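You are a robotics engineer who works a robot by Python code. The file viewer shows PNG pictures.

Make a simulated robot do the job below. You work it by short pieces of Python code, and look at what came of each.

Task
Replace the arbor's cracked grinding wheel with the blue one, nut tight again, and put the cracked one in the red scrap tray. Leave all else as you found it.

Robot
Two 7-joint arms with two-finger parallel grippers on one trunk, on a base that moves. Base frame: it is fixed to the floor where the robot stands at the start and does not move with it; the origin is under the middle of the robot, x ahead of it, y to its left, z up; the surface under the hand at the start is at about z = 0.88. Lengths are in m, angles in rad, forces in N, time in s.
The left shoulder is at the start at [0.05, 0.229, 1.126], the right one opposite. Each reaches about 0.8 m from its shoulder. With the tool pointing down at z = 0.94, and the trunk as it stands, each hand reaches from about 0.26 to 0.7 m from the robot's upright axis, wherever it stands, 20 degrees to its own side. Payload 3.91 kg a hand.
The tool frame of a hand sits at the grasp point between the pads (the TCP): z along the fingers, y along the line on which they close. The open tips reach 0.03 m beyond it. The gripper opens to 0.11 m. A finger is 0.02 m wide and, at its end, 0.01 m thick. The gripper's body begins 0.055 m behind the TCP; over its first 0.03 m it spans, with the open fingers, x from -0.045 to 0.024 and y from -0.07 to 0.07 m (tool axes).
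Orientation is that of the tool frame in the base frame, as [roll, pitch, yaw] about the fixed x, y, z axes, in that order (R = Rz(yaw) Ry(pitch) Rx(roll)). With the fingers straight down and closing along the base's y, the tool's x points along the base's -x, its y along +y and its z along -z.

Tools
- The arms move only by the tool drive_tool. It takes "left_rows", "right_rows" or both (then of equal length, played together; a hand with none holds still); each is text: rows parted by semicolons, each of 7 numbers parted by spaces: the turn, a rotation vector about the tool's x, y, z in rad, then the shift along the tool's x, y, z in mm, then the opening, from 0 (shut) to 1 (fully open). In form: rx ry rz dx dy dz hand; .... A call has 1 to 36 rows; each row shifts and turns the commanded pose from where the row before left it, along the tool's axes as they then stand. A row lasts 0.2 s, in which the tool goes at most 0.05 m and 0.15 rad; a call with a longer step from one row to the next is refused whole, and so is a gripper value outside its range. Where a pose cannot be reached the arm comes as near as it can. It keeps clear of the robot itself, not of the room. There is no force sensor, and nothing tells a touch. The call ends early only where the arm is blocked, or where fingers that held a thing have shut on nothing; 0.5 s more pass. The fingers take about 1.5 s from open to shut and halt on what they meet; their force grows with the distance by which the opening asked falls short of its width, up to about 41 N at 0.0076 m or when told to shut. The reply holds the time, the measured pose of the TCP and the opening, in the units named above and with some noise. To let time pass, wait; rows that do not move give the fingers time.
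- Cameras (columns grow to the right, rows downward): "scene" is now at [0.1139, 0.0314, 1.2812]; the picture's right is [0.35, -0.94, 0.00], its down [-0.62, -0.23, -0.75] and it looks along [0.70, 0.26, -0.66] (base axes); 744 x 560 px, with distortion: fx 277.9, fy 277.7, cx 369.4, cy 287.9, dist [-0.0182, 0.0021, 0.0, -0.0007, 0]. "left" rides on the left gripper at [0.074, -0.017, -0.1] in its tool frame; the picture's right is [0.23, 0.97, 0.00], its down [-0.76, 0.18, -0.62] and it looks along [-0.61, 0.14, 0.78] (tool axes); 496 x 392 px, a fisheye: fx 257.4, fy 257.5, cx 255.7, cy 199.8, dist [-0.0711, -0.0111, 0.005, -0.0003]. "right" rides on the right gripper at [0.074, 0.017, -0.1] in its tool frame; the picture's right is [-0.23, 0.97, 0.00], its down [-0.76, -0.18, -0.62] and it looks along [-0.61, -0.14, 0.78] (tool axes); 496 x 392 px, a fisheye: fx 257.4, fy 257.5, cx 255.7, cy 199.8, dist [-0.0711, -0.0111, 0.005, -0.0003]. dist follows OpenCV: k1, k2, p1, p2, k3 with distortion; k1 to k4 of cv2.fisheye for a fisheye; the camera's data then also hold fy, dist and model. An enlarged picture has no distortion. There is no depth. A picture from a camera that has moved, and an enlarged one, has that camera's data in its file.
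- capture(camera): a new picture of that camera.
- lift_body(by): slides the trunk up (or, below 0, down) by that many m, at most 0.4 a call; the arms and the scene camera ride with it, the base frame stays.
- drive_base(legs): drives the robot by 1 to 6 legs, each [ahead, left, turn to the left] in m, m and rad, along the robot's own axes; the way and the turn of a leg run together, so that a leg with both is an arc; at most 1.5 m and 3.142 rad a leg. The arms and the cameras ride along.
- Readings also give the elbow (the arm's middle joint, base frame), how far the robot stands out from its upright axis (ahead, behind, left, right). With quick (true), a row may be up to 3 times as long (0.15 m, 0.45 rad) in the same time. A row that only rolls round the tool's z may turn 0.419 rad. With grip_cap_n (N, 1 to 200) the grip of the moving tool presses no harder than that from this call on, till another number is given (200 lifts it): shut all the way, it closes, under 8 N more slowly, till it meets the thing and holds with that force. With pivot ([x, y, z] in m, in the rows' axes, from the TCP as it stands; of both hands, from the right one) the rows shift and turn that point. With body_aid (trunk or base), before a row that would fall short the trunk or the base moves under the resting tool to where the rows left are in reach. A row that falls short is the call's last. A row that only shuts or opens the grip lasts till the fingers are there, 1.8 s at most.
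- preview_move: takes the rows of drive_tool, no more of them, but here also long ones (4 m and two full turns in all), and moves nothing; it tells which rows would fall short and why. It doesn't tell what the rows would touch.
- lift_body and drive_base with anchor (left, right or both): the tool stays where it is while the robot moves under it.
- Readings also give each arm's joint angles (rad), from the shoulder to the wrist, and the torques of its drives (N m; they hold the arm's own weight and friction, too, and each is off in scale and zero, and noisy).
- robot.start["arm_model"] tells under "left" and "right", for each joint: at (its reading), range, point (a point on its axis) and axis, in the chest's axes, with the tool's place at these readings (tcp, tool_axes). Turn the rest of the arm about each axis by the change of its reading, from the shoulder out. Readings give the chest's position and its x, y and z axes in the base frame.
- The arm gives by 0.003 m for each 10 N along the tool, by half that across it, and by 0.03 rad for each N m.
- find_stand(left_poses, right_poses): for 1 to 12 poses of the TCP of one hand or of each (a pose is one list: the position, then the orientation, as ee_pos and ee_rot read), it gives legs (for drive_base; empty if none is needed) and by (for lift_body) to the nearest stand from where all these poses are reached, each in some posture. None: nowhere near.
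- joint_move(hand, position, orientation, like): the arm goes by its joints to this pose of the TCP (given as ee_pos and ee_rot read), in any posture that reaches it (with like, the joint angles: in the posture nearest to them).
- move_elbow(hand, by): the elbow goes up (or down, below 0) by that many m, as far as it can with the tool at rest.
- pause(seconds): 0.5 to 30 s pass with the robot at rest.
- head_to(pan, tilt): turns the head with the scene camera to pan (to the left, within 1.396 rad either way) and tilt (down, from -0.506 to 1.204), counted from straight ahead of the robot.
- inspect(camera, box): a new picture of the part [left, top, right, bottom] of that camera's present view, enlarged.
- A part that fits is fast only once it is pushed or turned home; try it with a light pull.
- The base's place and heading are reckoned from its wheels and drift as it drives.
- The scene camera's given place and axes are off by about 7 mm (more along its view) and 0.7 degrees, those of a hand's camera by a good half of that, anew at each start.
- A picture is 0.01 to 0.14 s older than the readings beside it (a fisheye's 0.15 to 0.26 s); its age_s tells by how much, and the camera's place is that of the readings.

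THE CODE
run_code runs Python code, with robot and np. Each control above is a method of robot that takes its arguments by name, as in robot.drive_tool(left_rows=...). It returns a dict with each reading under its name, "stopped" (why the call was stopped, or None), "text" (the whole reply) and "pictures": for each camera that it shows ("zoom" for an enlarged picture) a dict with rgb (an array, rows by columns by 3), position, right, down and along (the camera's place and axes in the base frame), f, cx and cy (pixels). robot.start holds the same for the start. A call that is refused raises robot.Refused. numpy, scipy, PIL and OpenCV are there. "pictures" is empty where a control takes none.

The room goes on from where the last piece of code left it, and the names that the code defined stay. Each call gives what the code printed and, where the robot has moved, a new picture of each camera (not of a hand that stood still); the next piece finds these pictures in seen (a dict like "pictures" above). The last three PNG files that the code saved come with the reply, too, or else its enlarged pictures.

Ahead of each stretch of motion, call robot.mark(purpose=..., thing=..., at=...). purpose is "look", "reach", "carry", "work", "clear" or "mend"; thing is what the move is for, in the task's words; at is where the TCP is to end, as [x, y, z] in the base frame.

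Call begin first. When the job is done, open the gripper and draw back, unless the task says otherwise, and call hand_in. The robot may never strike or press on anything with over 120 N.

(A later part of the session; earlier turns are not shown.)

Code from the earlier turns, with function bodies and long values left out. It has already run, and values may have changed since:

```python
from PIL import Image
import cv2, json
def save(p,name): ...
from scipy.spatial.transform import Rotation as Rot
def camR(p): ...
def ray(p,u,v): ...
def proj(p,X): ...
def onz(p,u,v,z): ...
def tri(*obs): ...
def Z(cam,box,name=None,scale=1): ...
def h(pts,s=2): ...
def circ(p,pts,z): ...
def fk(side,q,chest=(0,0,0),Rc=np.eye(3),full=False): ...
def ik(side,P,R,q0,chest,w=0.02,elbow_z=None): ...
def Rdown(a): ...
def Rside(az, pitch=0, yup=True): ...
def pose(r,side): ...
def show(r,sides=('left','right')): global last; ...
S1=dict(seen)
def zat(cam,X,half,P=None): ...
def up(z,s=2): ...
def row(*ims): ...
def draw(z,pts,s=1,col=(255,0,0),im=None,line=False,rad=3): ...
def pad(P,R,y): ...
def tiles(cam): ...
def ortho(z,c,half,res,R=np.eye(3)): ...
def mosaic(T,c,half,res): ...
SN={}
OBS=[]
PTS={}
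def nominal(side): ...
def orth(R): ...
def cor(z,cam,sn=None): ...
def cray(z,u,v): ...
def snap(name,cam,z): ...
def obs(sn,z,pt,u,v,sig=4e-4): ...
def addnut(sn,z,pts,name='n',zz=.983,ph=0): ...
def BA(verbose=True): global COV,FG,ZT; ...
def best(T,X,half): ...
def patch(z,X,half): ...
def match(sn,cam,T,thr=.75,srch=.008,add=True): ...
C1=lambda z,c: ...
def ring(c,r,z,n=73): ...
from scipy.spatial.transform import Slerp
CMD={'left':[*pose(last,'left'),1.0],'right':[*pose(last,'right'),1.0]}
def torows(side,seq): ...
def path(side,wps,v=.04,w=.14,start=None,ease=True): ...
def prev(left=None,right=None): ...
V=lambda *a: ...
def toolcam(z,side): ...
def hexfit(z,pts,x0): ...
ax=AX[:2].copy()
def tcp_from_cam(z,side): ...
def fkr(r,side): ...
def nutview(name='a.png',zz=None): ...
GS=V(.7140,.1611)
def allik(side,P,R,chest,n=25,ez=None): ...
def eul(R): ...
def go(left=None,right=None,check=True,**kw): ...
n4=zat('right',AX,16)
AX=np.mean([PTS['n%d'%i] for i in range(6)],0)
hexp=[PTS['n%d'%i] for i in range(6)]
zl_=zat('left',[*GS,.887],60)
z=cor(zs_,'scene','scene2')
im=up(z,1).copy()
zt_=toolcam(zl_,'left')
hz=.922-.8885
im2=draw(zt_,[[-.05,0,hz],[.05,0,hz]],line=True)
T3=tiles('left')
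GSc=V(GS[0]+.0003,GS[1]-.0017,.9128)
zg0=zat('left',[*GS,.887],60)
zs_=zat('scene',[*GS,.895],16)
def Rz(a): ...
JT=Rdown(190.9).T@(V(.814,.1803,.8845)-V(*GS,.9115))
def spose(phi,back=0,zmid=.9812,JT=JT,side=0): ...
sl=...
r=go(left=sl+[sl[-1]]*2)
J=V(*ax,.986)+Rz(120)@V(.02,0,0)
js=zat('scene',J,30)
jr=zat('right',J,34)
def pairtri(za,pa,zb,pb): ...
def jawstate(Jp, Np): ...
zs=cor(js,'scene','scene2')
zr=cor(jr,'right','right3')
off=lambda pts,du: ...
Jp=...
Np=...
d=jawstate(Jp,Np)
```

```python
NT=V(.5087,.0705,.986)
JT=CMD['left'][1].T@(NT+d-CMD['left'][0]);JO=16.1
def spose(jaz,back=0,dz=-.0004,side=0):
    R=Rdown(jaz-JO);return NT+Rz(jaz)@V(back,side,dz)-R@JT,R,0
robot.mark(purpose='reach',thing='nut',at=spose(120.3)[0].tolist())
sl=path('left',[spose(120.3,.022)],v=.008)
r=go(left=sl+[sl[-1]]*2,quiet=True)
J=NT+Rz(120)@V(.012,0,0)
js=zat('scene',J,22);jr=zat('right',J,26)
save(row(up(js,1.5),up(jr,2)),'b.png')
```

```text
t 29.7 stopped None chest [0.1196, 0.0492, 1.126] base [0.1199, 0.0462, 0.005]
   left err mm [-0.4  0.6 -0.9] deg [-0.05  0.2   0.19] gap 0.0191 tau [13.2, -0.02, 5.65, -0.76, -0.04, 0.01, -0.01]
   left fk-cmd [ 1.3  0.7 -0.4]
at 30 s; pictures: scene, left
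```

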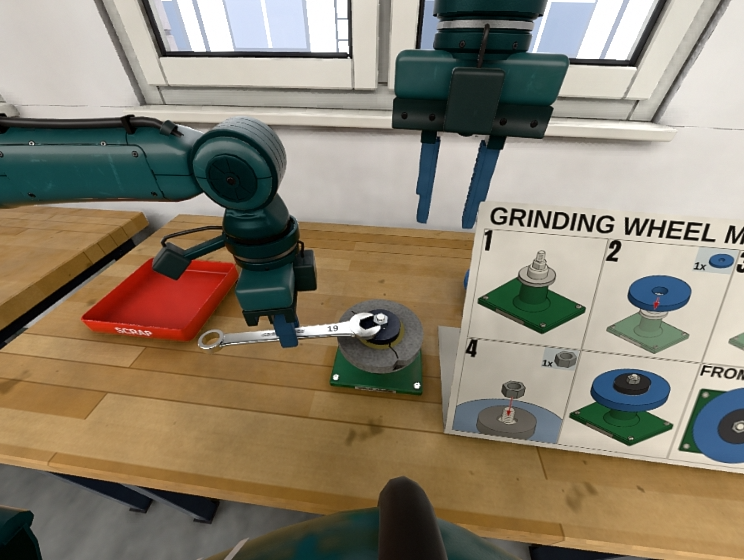

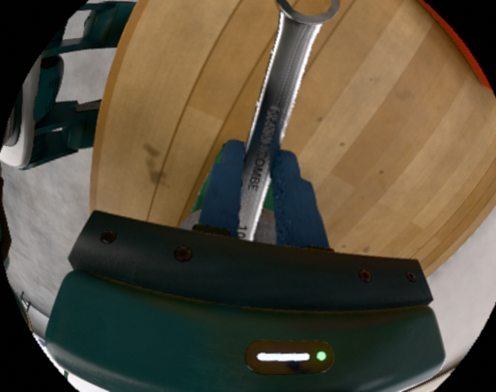

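View /workdir/runs/start0/b.png

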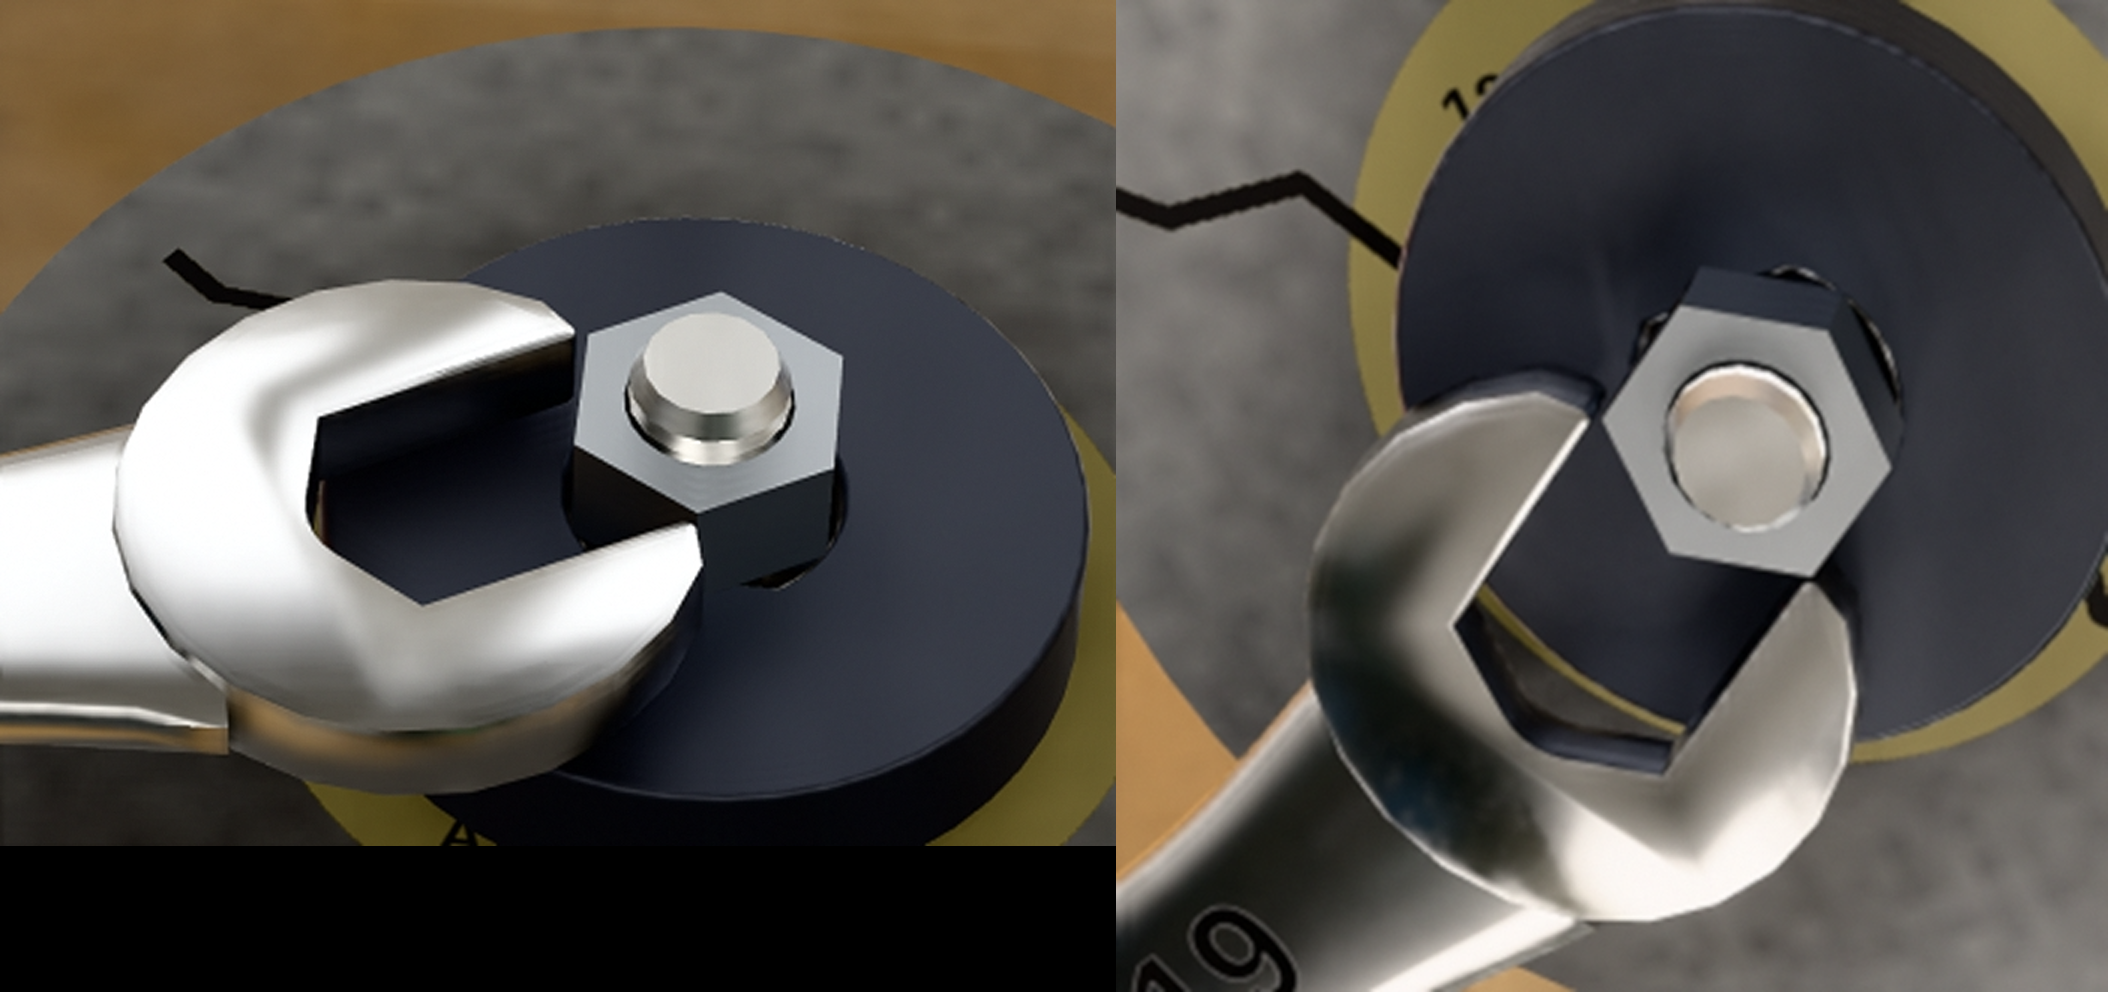

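```python
zs=cor(js,'scene','scene2');zr=cor(jr,'right','right3')
Jp=pairtri(zs,h([(574,335),(317,418),(423,605),(694,523)],1.5),zr,h(off([(1589,419),(1453,626),(1663,774),(1811,581)],1116)))
Np=pairtri(zs,h([(722,291),(588,334),(573,447),(698,514),(835,469),(843,357)],1.5),zr,h(off([(1681,305),(1601,420),(1670,552),(1811,577),(1891,467),(1827,331)],1116)))
d=jawstate(Jp,Np);e=Rz(120.3).T@d;print('back, side, up (mm)',e*1e3)
assert abs(e[1])<.001
JT=CMD['left'][1].T@(NT+d-CMD['left'][0])
def wrench(r,r0,side):
    q=np.array(r[side+'_joint angles']);P,R,pts,axs=fk(side,q,np.array(r['chest position']),full=True)
    Jm=np.array([np.r_[np.cross(a,P-p),a] for p,a in zip(pts,axs)]);dt=np.array(r[side+'_joint torques'])-np.array(r0[side+'_joint torques'])
    w=1/np.array([.7,.7,.3,.3,.08,.08,.04]);x=np.linalg.lstsq(Jm*w[:,None],dt*w,rcond=None)[0];print('   exerted F',x[:3].round(1),'M',x[3:].round(2));return x
r0=last
sl=[spose(120.3,b) for b in (.0205,.018,.013,.007,.0025,.0008)]
r=go(left=sl+[sl[-1]],quiet=True);wrench(r,r0,'left')
js=zat('scene',J,22);jr=zat('right',J,26)
save(row(js,jr),'b.png')
```

```text
gaps [0.26 0.15 0.27 0.47]
gaps [0.23 0.33 0.28 0.41 0.41 0.35]
nut [0.5087 0.0706 0.9859] angle 0.14 seat [0.4981 0.0893 0.9855] axis az 119.89 by width 120.88 pitch -0.47 roll -0.14 widths 0.02007 0.01937
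back, side, up (mm) [21.5219 -0.3697 -0.3303]
t 31.6 stopped None chest [0.119, 0.0493, 1.1251] base [0.1199, 0.0463, 0.005]
   left err mm [ 1.   0.8 -0.4] deg [ 0.04 -0.14  0.02] gap 0.0191 tau [14.31, -1.32, 6.45, -1.23, 0.03, 0.32, -0.05]
   left fk-cmd [0.9 1.4 0. ]
   exerted F [ 2.  -5.1  2.5] M [ 0.66  0.4  -0.04]
at 32 s; pictures: scene, left, b.png
```

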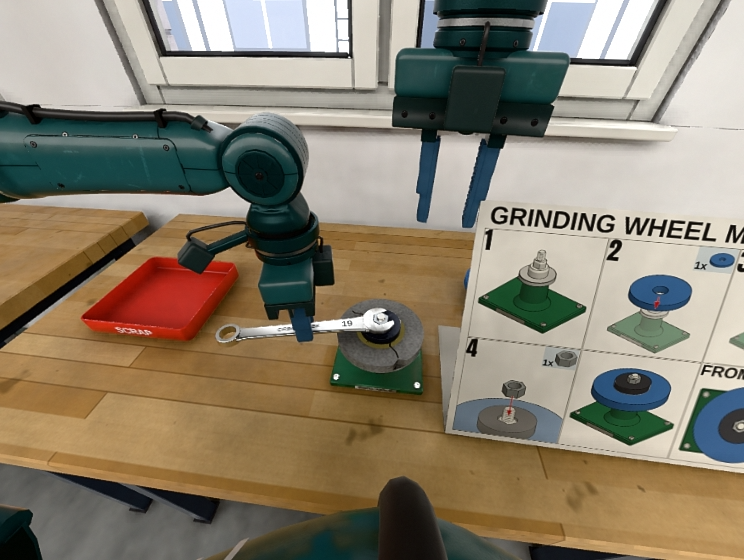

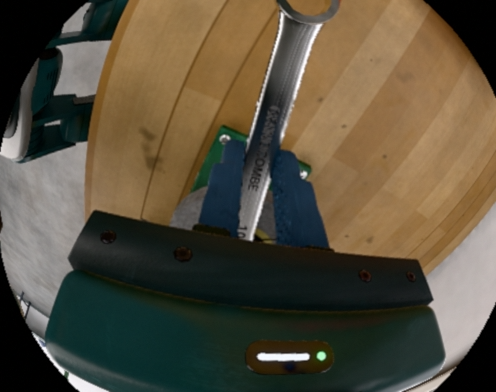

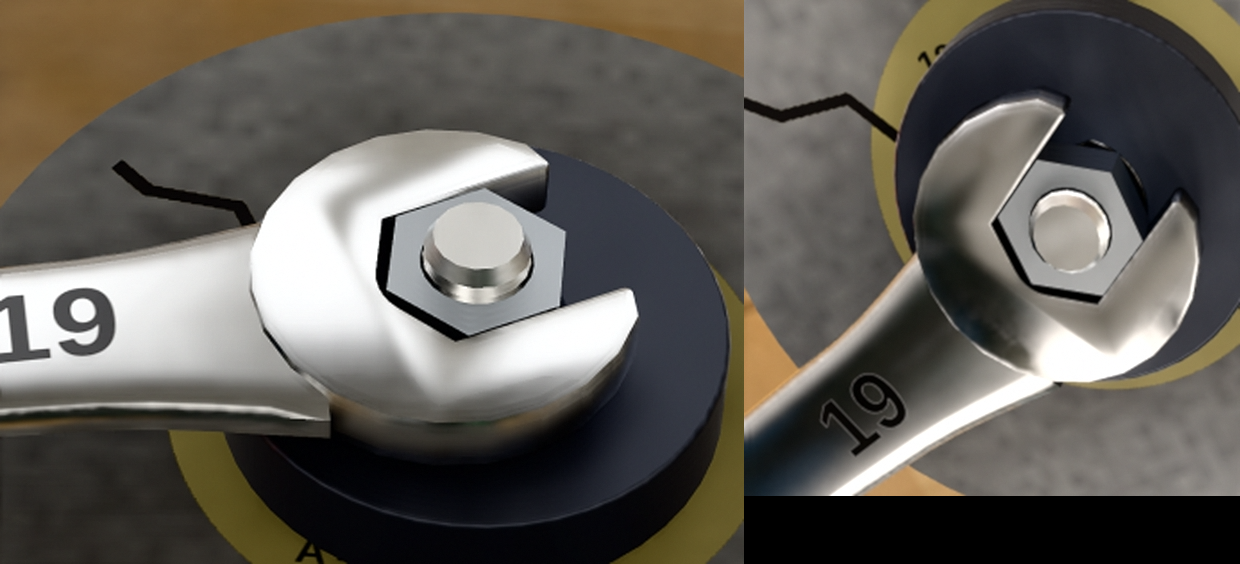

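```python
def effort(r,r0,side='left'):
    q=np.array(r[side+'_joint angles']);P,R,pts,axs=fk(side,q,np.array(r['chest position']),full=True);C=P+R@V(0,0,.027)
    Jm=np.array([np.r_[np.cross(a,C-p),a[2]] for p,a in zip(pts,axs)]);dt=np.array(r[side+'_joint torques'])-np.array(r0[side+'_joint torques'])
    w=1/np.array([.7,.7,.3,.3,.15,.15,.04]);x=np.linalg.lstsq(Jm*w[:,None],dt*w,rcond=None)[0]
    T=np.cross(C-NT,x[:3])[2]+x[3];print('   F',x[:3].round(1),'Mz',x[3].round(2),'torque about arbor',round(T,2));return T
robot.mark(purpose='work',thing='nut',at=spose(165)[0].tolist())
ims=[]
for aa in ((122,124),(126,)):
    r=go(left=[spose(a,.0008) for a in aa],quiet=True);T=effort(r,r0)
    ims.append(draw(cor(zat('right',J,26),'right','right3'),hexp))
    if abs(T)>3.5: break
save(row(*ims,zat('scene',J,22)),'b.png')
```

```text
t 32.3 stopped None chest [0.1196, 0.0497, 1.1244] base [0.1171, 0.0505, 0.004]
   left err mm [ 3.   3.6 -0.6] deg [ 0.01 -0.21 -1.04] gap 0.0191 tau [12.86, -1.88, 6.06, -0.17, 1.59, 0.94, 0.89]
   left fk-cmd [ 2.8  2.6 -1. ]
   F [-6.  -5.5  0.6] Mz 0.9 torque about arbor 1.67
t 32.8 stopped None chest [0.1195, 0.0498, 1.1244] base [0.117, 0.0505, 0.004]
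   left err mm [3.4 2.8 0.1] deg [ 0.16 -0.46 -0.98] gap 0.0192 tau [12.74, -1.8, 6.46, -0.04, 2.51, 1.08, 0.82]
   left fk-cmd [ 2.9  2.2 -1. ]
   F [-9.2 -6.4  2.6] Mz 0.85 torque about arbor 1.96
at 33 s; pictures: scene, left, b.png
```

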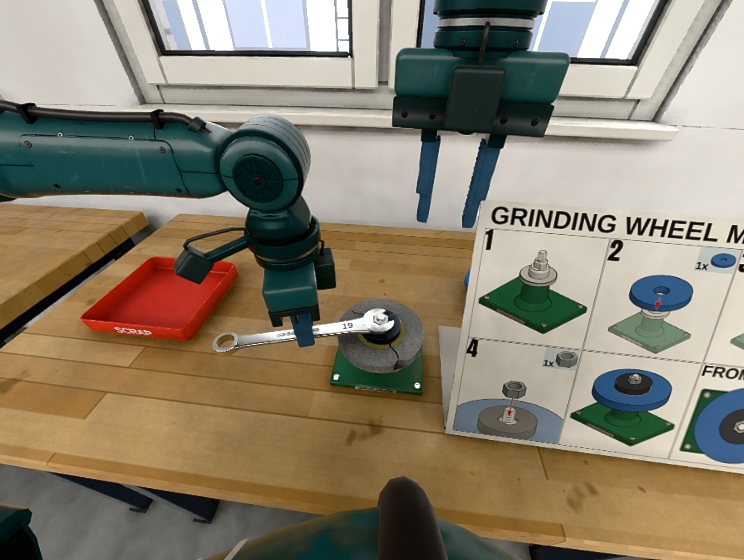

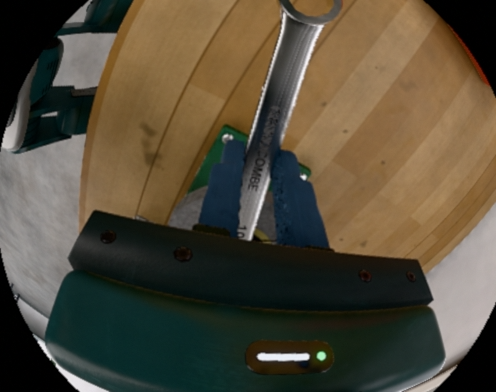

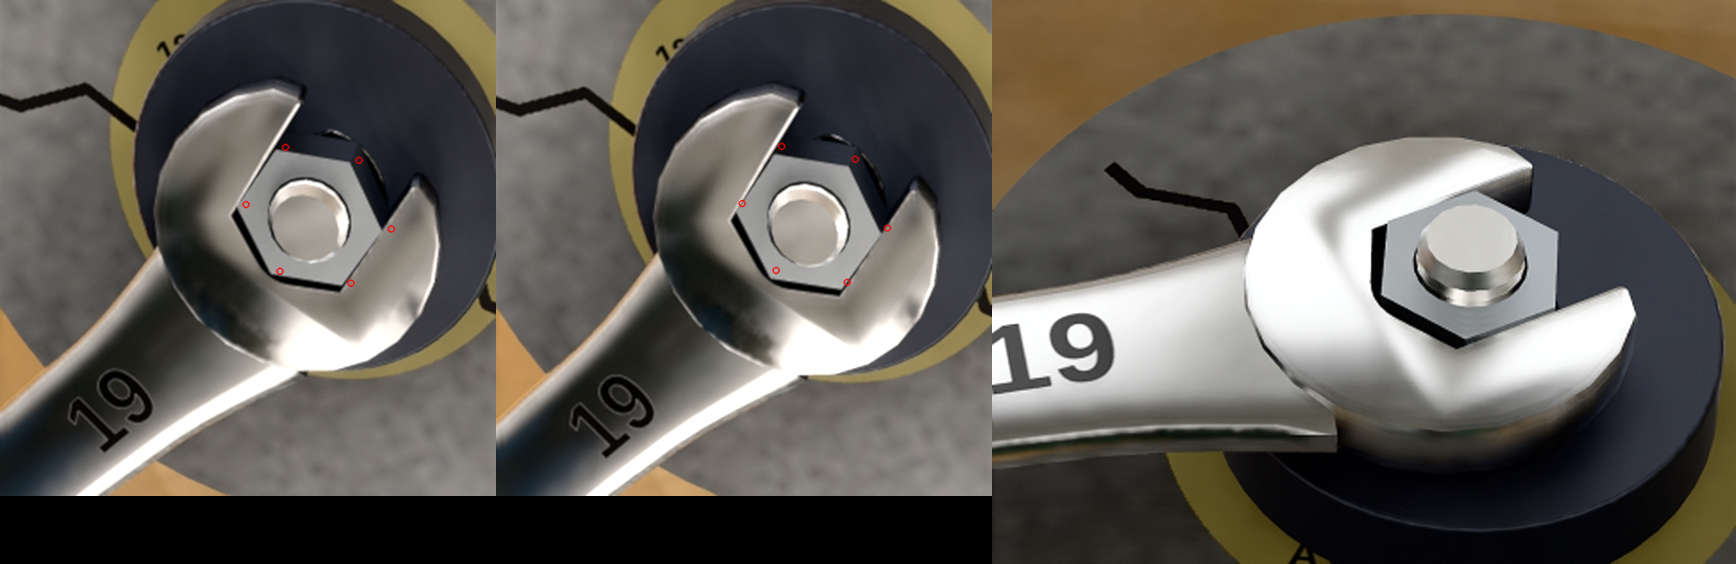

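```python
ims=[];TQ=[]
for aa in ((129,132,135),(139,143,147),(151,155,159)):
    r=go(left=[spose(a,.0008) for a in aa],quiet=True);T=effort(r,r0);TQ.append((aa[-1],T))
    ims.append(draw(cor(zat('right',J,26),'right','right3'),hexp))
    if abs(T)>3.5 or abs(T)<.3: break
save(row(*ims,zat('scene',J,22)),'b.png')
```

```text
t 33.9 stopped None chest [0.1192, 0.0499, 1.1244] base [0.117, 0.0504, 0.004]
   left err mm [ 1.7  0.9 -0.6] deg [ 0.48 -0.17 -0.3 ] gap 0.0192 tau [12.81, -2.25, 6.65, -0.42, 1.68, 1.48, 0.51]
   left fk-cmd [ 1.4  2.4 -1. ]
   F [-6.  -7.4  1.2] Mz 0.53 torque about arbor 1.45
t 34.9 stopped None chest [0.1179, 0.0493, 1.1244] base [0.117, 0.0504, 0.004]
   left err mm [ 0.2  1.3 -0.3] deg [ 0.15  0.09 -0.09] gap 0.0191 tau [12.39, -1.02, 5.82, -1.09, -0.1, 1.0, 0.0]
   left fk-cmd [-1.1  1.5 -1.2]
   F [ 0.6 -4.6 -2.7] Mz 0.01 torque about arbor 0.29
at 35 s; pictures: scene, left, b.png
```

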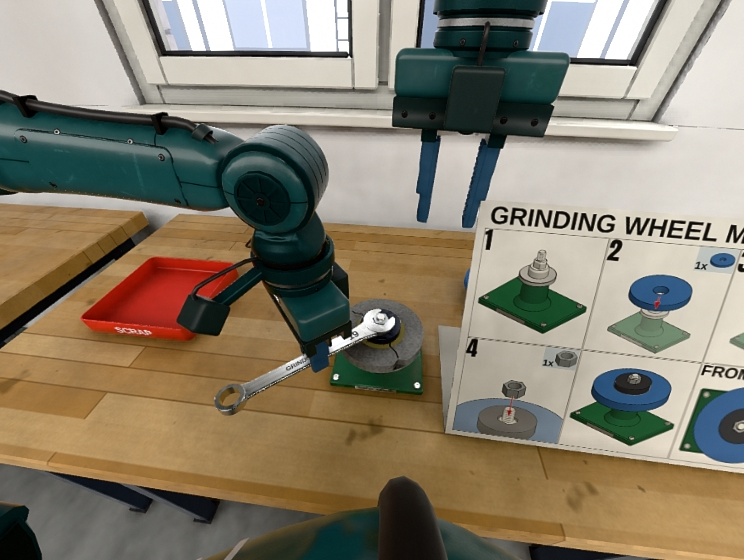

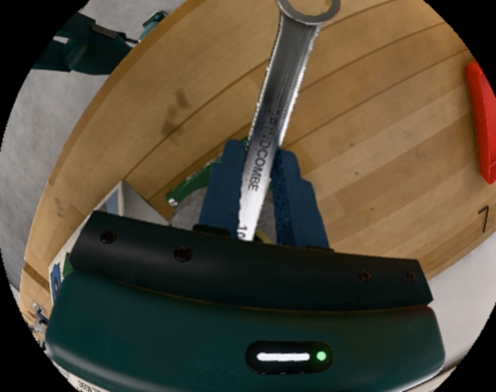

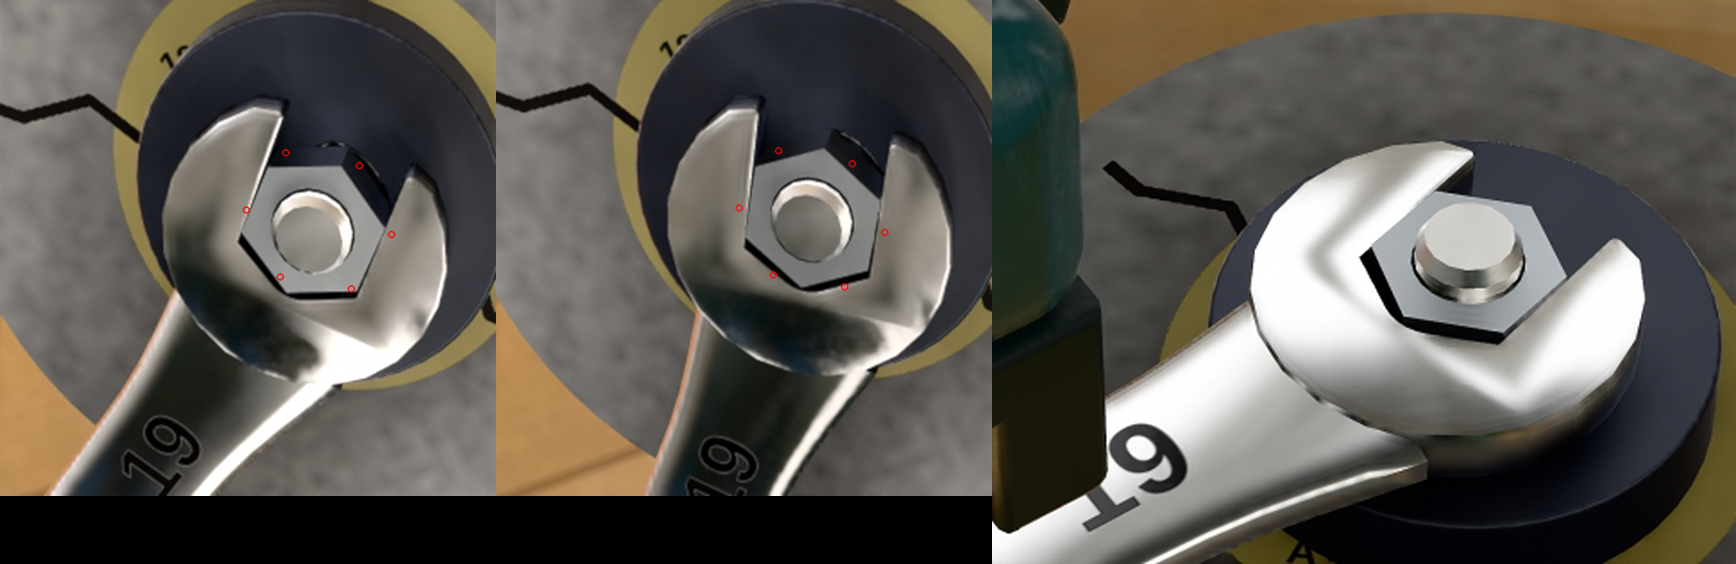

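```python
print('card corner',tri((cor(S1['scene'],'scene','scene1'),480.5,200.5),(cor(S1['right'],'right','right1'),346,202)), 'JT',JT)
PK=V(.59,.265,.8886+JT[2]+.0005);RK=Rdown(135)
robot.mark(purpose='carry',thing='spanner',at=PK.tolist())
s1=[spose(150,.0008),spose(151,.0008),spose(150.3,.004),spose(150.3,.014),spose(150.3,.027)]
s2_=path('left',[(V(.445,.225,1.015),RK,0),(V(.53,.26,.995),RK,0),(PK+[0,0,.025],RK,0)],start=s1[-1],v=.035)
r=go(left=s1+s2_+[(PK+[0,0,.009],RK,0),(PK+[0,0,.002],RK,0),(PK,RK,0)])
zk=zat('scene',[.59,.265,.89],50)
n5=zat('right',AX,16);s5=zat('scene',AX,12)
Image.fromarray(row(zk,n5,s5)).save('p1.png')
```

```text
card corner (array([ 0.5582, -0.0327,  1.1432]), array([0.0001, 0.0001])) JT [-0.1011  0.0043  0.0247]
t 38.6 stopped None chest [0.1184, 0.0497, 1.1268] base [0.117, 0.0504, 0.004]
left [0.5911, 0.2659, 0.9121] [-3.141, 0.001, 2.353] gap 0.0191 elbow [0.3958, 0.4892, 1.1548]
   q [1.716, 0.803, -1.841, 1.744, 1.644, -1.391, 0.127] tau [15.81, -0.64, 6.2, -0.3, 0.02, -0.09, 0.04]
   left err mm [ 1.1  0.9 -1.7] deg [-0.06 -0.02 -0.18] gap 0.0191 tau 
   left fk-cmd [-0.   1.1 -1.3]
at 39 s; pictures: scene, left, p1.png
```

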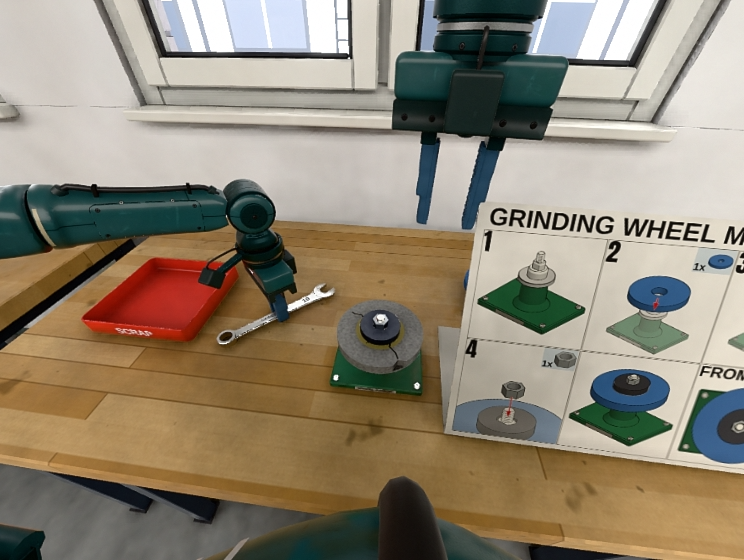

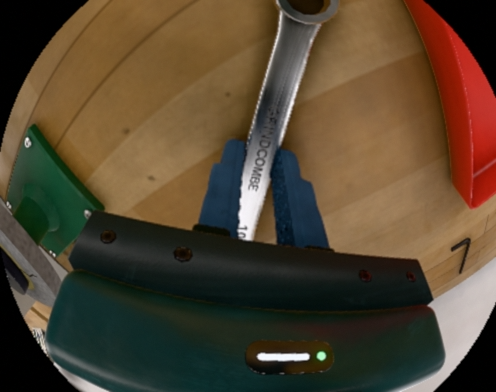

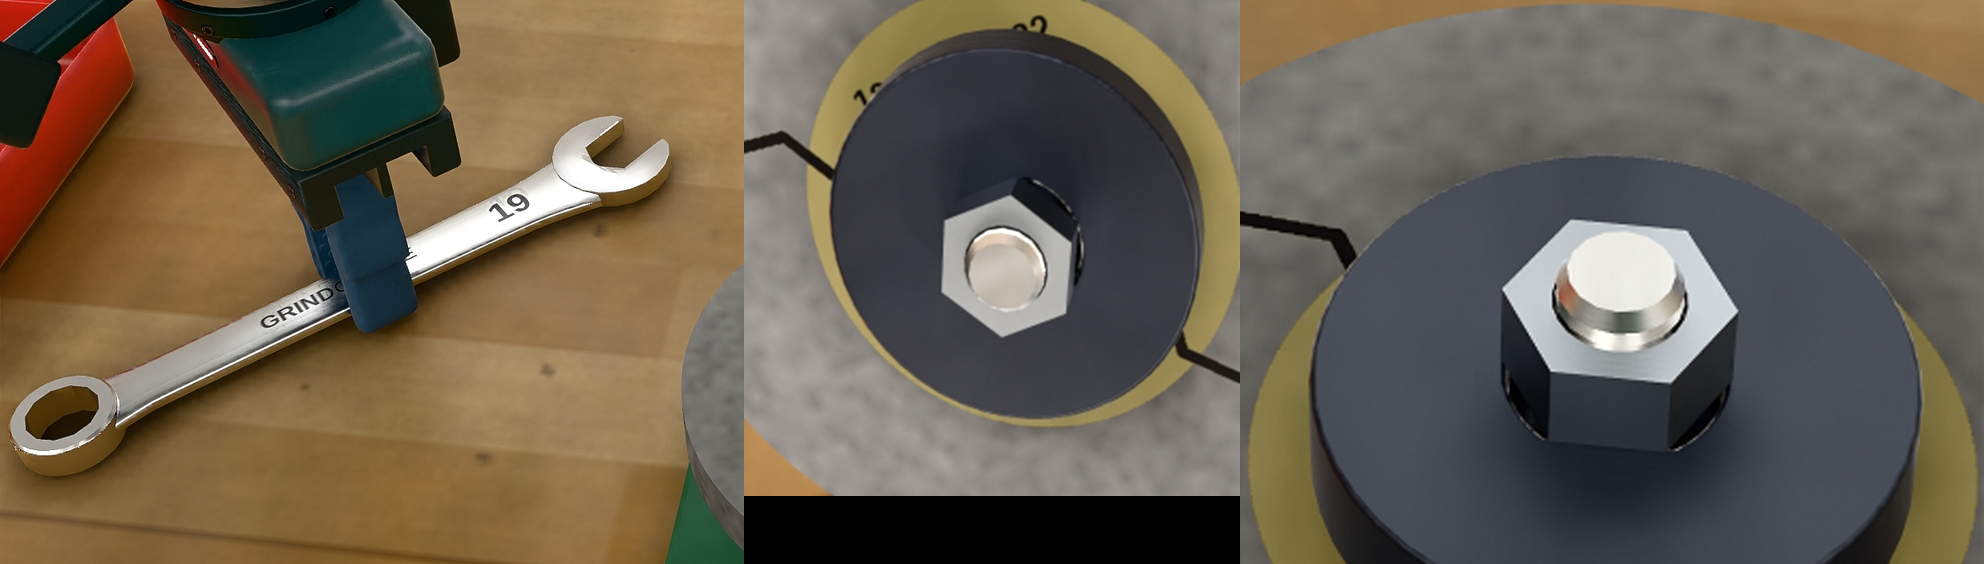

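```python
cnt=[1]
def out(*ims):
    cnt[0]+=1;Image.fromarray(row(*ims)).save('p%d.png'%cnt[0]);print('saved p%d.png'%cnt[0])
Np=pairtri(cor(s5,'scene','scene2'),off([(1571,219),(1502,289),(1550,372),(1673,384),(1739,312),(1688,229)],1240),cor(n5,'right','right3'),off([(945,224),(941,292),(1002,337),(1066,314),(1072,244),(1010,195)],744))
c=Np.mean(0);print(c,np.degrees(np.arctan2(Np[:,1]-c[1],Np[:,0]-c[0])))
AZ=-65;RS=Rside(AZ,0,False);PW=V(*ax,1.0)-.15*RS[:,2]
sl=[(PK,RK,.33)];sl+=path('left',[(PK+[0,0,.045],RK,.33),(V(.555,.26,1.01),Slerp([0,1],Rot.from_matrix([RK,RS]))(.3).as_matrix(),.36),(PW,RS,.4)],start=sl[-1])
PN=V(.5087,.0706,1.0068)
sr=[tuple(CMD['right'])]*8+path('right',[(PN+[0,0,.06],Rdown(-27),.3),(PN+[0,0,.012],Rdown(-30),.28)],v=.03)+[(PN,Rdown(-30),.27)]
prev(left=sl,right=sr);print(len(sl),len(sr))
```

```text
gaps [0.06 0.03 0.24 0.01 0.11 0.01]
[0.5083 0.0703 0.9864] [  30.6067   89.1681  149.2955 -149.7845  -90.5532  -29.9879]
17 rows: every row is in reach
17 16
at 39 s; pictures: scene
```

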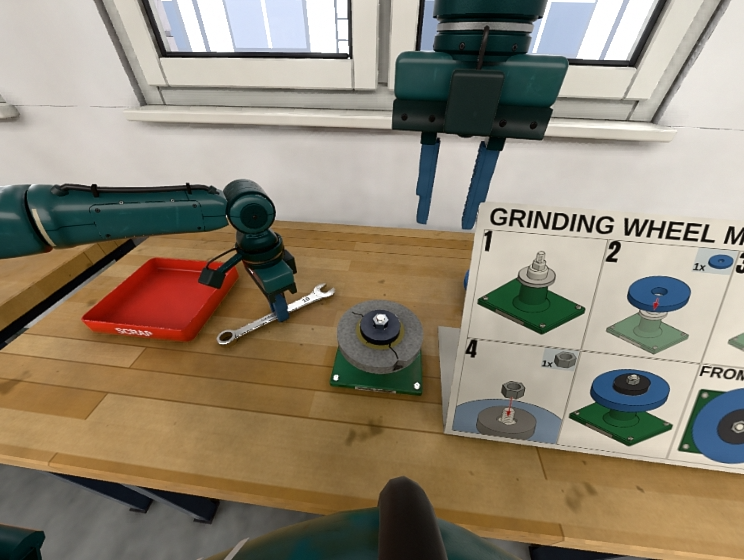

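```python
robot.mark(purpose='clear',thing='spanner',at=PW.tolist())
r=go(left=sl[:1],quiet=True)
robot.mark(purpose='reach',thing='nut',at=PN.tolist())
r=go(left=sl[1:]+[sl[-1]],right=sr)
out(zat('scene',AX,24),zat('right',AX,45),zat('left',AX,22))
```

```text
t 39.1 stopped None chest [0.1183, 0.0496, 1.1268] base [0.117, 0.0504, 0.004]
   left err mm [ 1.3  0.8 -1.6] deg [-0.15 -0.02  0.22] gap 0.0362 tau [14.77, -0.31, 5.96, -0.13, -0.02, -0.03, -0.07]
   left fk-cmd [ 0.4  1.4 -1.1]
t 45.5 stopped None chest [0.1189, 0.0486, 1.1272] base [0.117, 0.0504, 0.004]
left [0.4444, 0.2057, 0.9981] [-1.567, 0.003, -2.703] gap 0.0448 elbow [0.1105, 0.533, 0.9582]
   q [-0.44, 0.96, 0.131, 2.412, 2.222, -0.553, 0.326] tau [3.14, 6.29, 3.34, 2.83, 0.62, 0.31, 0.07]
right [0.5079, 0.0716, 1.0055] [3.14, 0.001, -0.524] gap 0.0299 elbow [0.3813, -0.1534, 1.3544]
   q [2.436, -0.042, -2.3, 1.723, -0.592, 0.97, 1.611] tau [11.03, 3.67, 2.83, -4.47, -0.09, -0.06, -0.01]
   left err mm [-0.9 -0.7 -1.9] deg [-0.12 -0.25  0.13] gap 0.0448 tau 
   right err mm [-0.8  1.  -1.3] deg [-0.05  0.1  -0.02] gap 0.0299 tau 
   left fk-cmd [ 0.6 -1.1 -0.6]
   right fk-cmd [-0.5 -0.   1. ]
saved p2.png
at 46 s; pictures: scene, right, left, p2.png
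```

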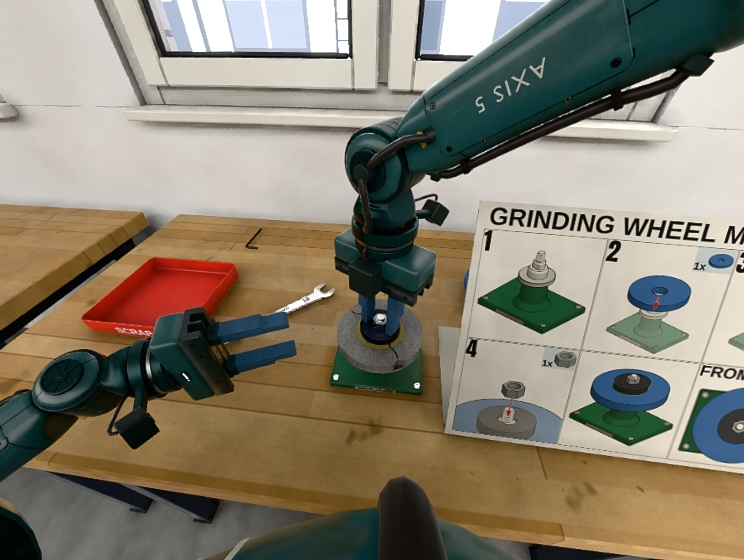

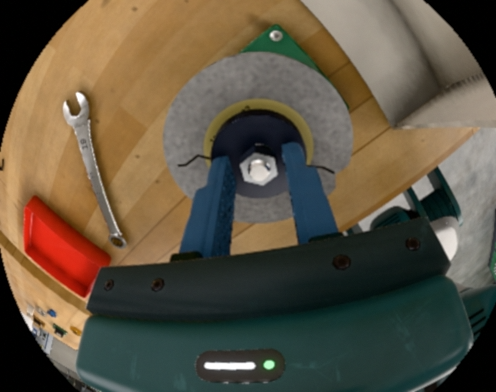

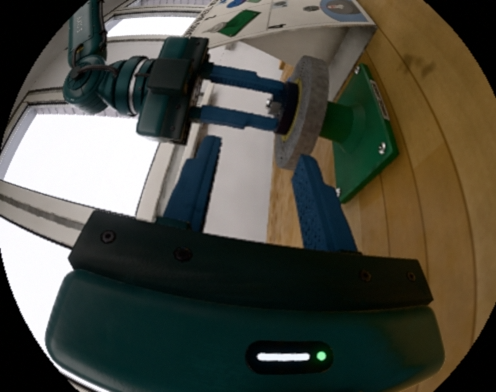

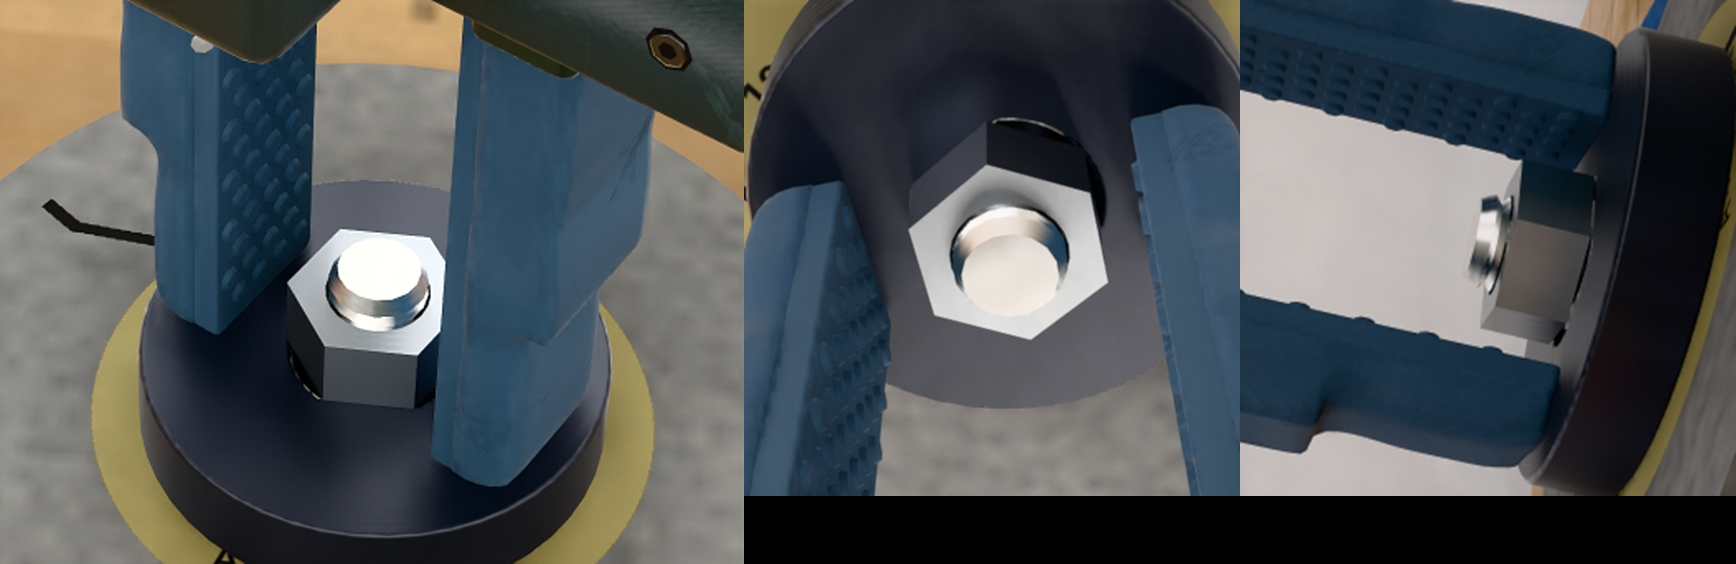

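```python
def roll(P0,P1,a0,a1,g,step=23):
    n=int(np.ceil(abs(a1-a0)/step+1));wt=np.ones(n);wt[0]=wt[-1]=.5;t=np.cumsum(wt)/wt.sum()
    return [(P0+(P1-P0)*x,Rdown(a0+(a1-a0)*x),g) for x in t]
def sideview(z,c,half=.02,res=.00008):
    d=np.array(c)-z['position'];d[2]=0;d/=np.linalg.norm(d);R=np.stack([V(0,0,1),np.cross([0,0,1],d),-d],1)
    im=ortho(z,c,half,res,R)[0].copy();n=im.shape[0]//2
    for k in range(-int(half*1e3),int(half*1e3)+1):
        v=int(round(n-k*1e-3/res));cv2.line(im,(0,v),(24 if k%5==0 else 10,v),(255,0,0),1)
        u=int(round(n-k*1e-3/res));cv2.line(im,(u,0),(u,24 if k%5==0 else 10),(255,0,0),1)
    return im
sv0=sideview(cor(zat('left',AX,26),'left'),NT)
robot.mark(purpose='work',thing='nut',at=PN.tolist())
r=go(right=[(PN,Rdown(-30),0)],quiet=True);r0=r
P1=PN+[0,0,.0013]
r=go(right=roll(PN,P1,-30,210,0));wrench(r,r0,'right')
sv1=sideview(cor(zat('left',AX,26),'left'),NT)
out(sv0,sv1,zat('right',AX,45),zat('scene',AX,24)['rgb'][:,120:620])
```

```text
t 46.3 stopped None chest [0.1191, 0.0486, 1.1271] base [0.117, 0.0504, 0.004]
   right err mm [-0.9  0.8 -1.4] deg [-0.05  0.1  -0.02] gap 0.0181 tau [10.34, 2.84, 2.89, -4.83, -0.11, -0.14, 0.01]
   right fk-cmd [-0.3 -0.1  0.8]
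t 49.1 stopped None chest [0.1189, 0.048, 1.126] base [0.117, 0.0504, 0.004]
right [0.5108, 0.0701, 1.008] [-3.138, 0.0, -2.621] gap 0.0181 elbow [0.459, -0.2244, 1.2282]
   q [1.922, 0.208, -1.723, 1.719, -1.244, 1.452, -2.196] tau [12.42, 0.54, 6.83, -1.03, 0.65, -0.22, -0.02]
   right err mm [ 2.1 -0.5 -0.1] deg [-0.18 -0.1  -0.17] gap 0.0181 tau 
   right fk-cmd [ 1.  -1.1  0.7]
   exerted F [-16.1  -2.    7.5] M [ 0.55 -2.29  0.04]
saved p3.png
at 49 s; pictures: scene, right, p3.png
```

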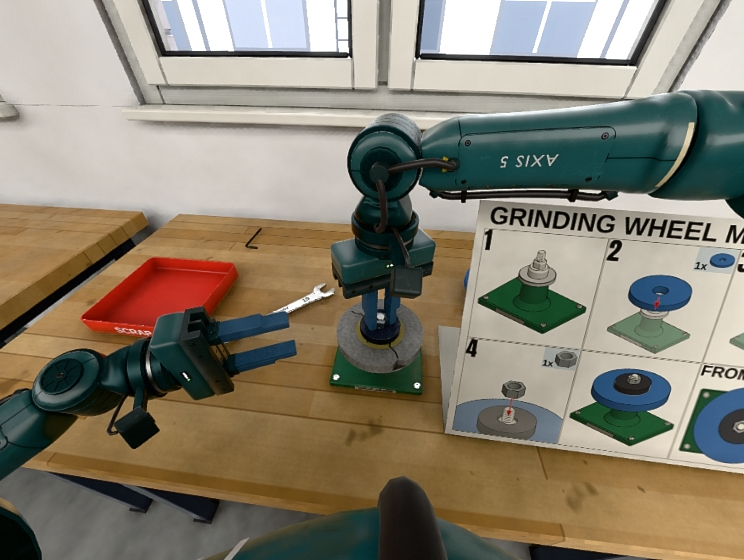

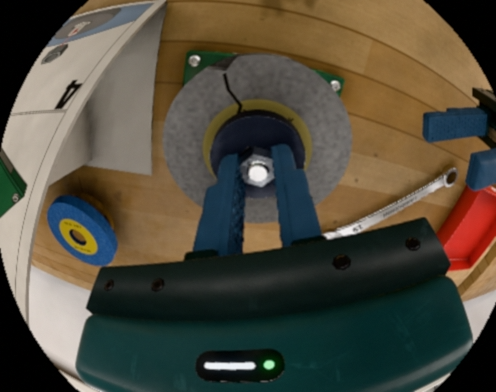

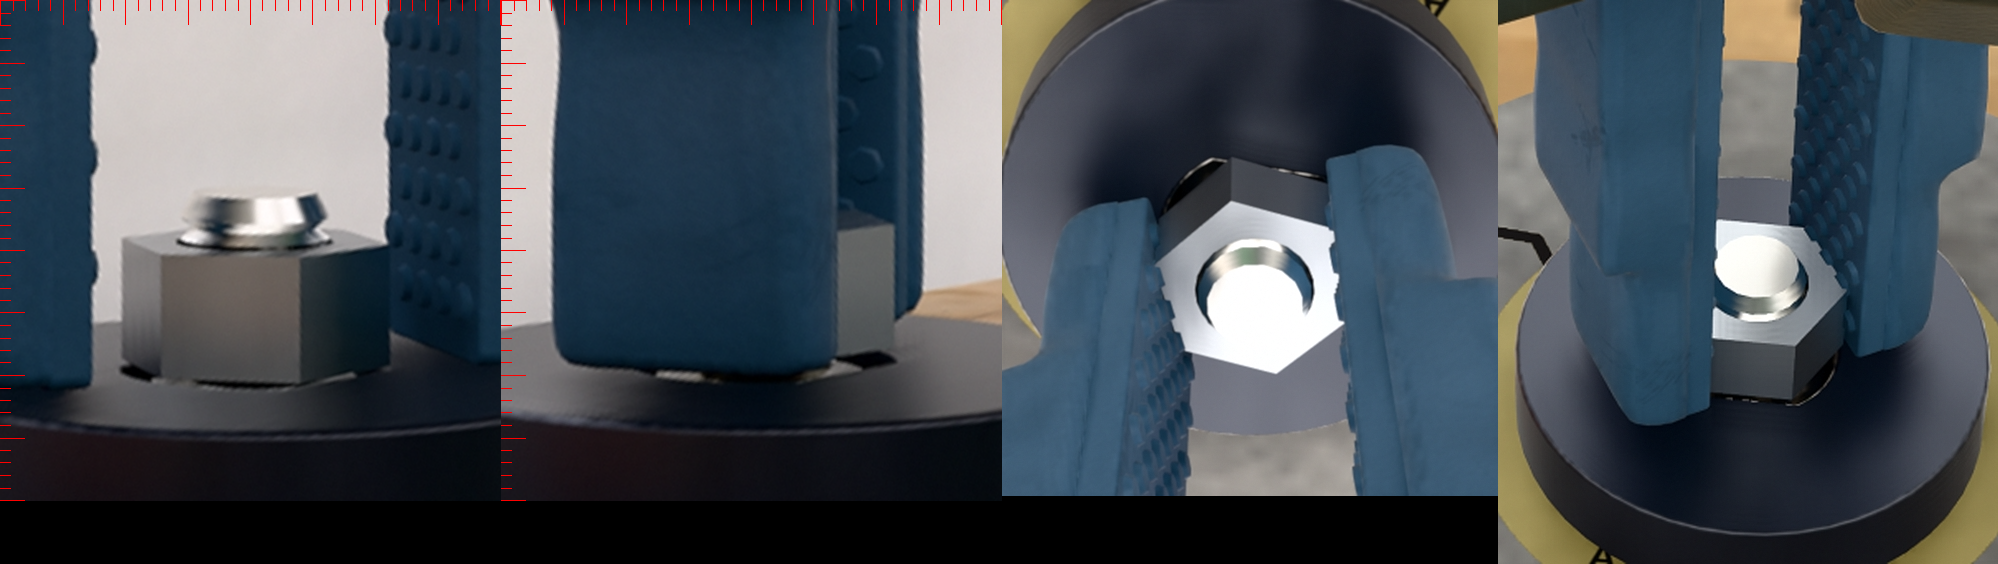

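```python
PITCH=.0025;turned=270.;SV=[sv0,sv1]
def stroke_off(pull=.001):
    global turned
    P0=PN+[0,0,PITCH*(turned-30)/360]
    r=go(right=[(CMD['right'][0],CMD['right'][1],.26)]+roll(CMD['right'][0],P0,210,-30,.26),quiet=True)
    assert not r['stopped']
    r=go(right=[(P0,Rdown(-30),0)]+roll(P0,P0+[0,0,PITCH*240/360+pull],-30,210,0));turned+=240
    SV.append(sideview(cor(zat('left',AX,26),'left'),NT))
    out(SV[-2],SV[-1],zat('right',AX,45),zat('scene',AX,24)['rgb'][:,120:620]);print('turned',turned)
    return r
r=stroke_off()
```

```text
t 52.3 stopped None chest [0.1188, 0.05, 1.1269] base [0.117, 0.0504, 0.004]
   right err mm [ 0.3 -0.8 -1. ] deg [-0.08  0.05 -0.14] gap 0.0292 tau [10.82, 2.86, 2.8, -5.04, -0.04, 0.04, 0.04]
   right fk-cmd [-0.4  1.2  0.2]
t 55.8 stopped None chest [0.1191, 0.0498, 1.1267] base [0.117, 0.0504, 0.004]
right [0.509, 0.071, 1.0088] [-3.139, 0.0, -2.616] gap 0.0181 elbow [0.4597, -0.2224, 1.2281]
   q [1.918, 0.209, -1.717, 1.721, -1.246, 1.456, -2.197] tau [13.33, -0.16, 6.75, -1.57, 0.3, -0.44, -0.07]
   right err mm [ 0.3  0.4 -2.3] deg [-0.13 -0.07  0.11] gap 0.0181 tau 
   right fk-cmd [ 0.3  0.9 -1.2]
saved p4.png
turned 510.0
at 56 s; pictures: scene, p4.png
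```

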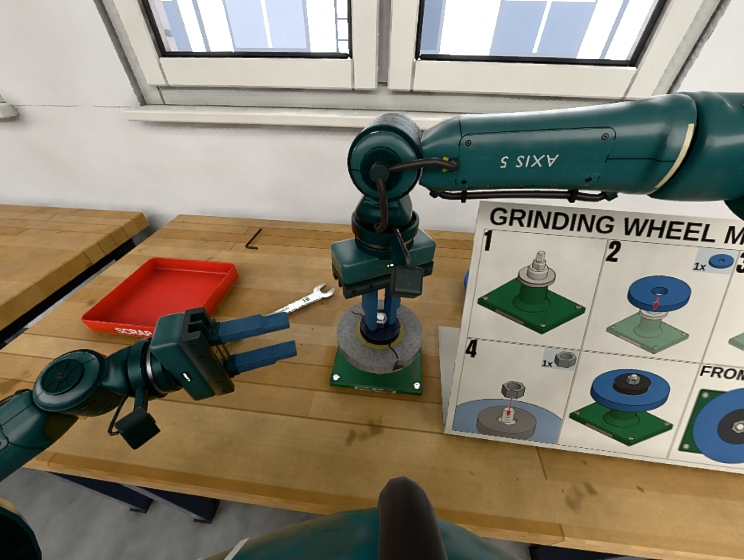

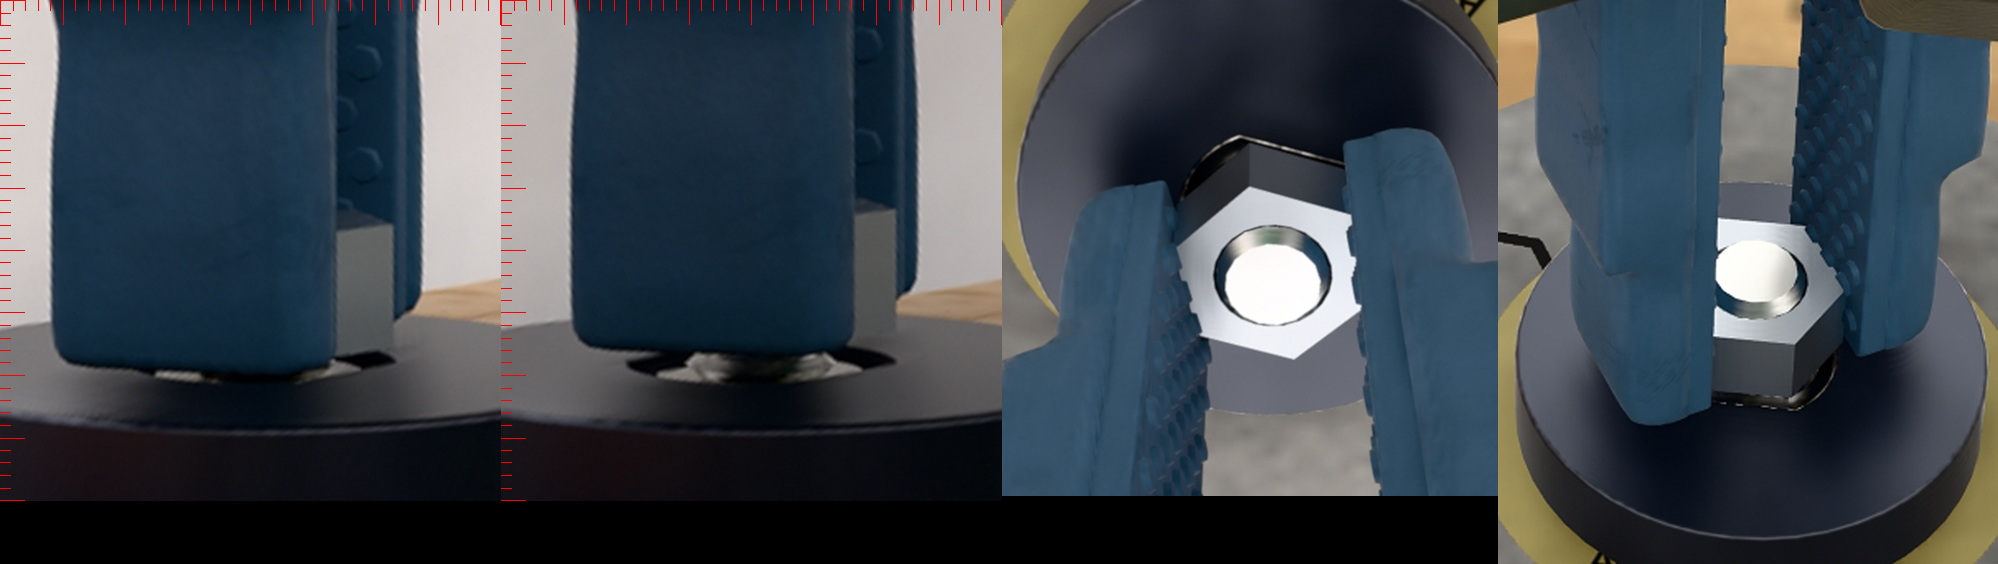

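```python
PITCH=.0023
r=stroke_off()
```

```text
t 59.1 stopped None chest [0.1185, 0.0498, 1.1269] base [0.117, 0.0504, 0.004]
   right err mm [-0.1  1.   0.2] deg [ 0.03  0.12 -0.14] gap 0.0289 tau [10.79, 3.43, 2.98, -4.34, -0.06, -0.01, -0.01]
   right fk-cmd [-1.1  1.6  0.9]
t 62.3 stopped None chest [0.119, 0.0491, 1.127] base [0.117, 0.0504, 0.004]
right [0.5095, 0.0706, 1.0108] [-3.138, 0.001, -2.623] gap 0.0179 elbow [0.4591, -0.2244, 1.225]
   q [1.911, 0.209, -1.707, 1.719, -1.255, 1.464, -2.187] tau [12.11, -0.71, 6.74, -1.5, 0.65, -0.04, -0.01]
   right err mm [ 0.8  0.  -1.6] deg [-0.15 -0.15 -0.29] gap 0.0179 tau 
   right fk-cmd [ 0.9  0.7 -1.4]
saved p5.png
turned 750.0
at 62 s; pictures: scene, p5.png
```

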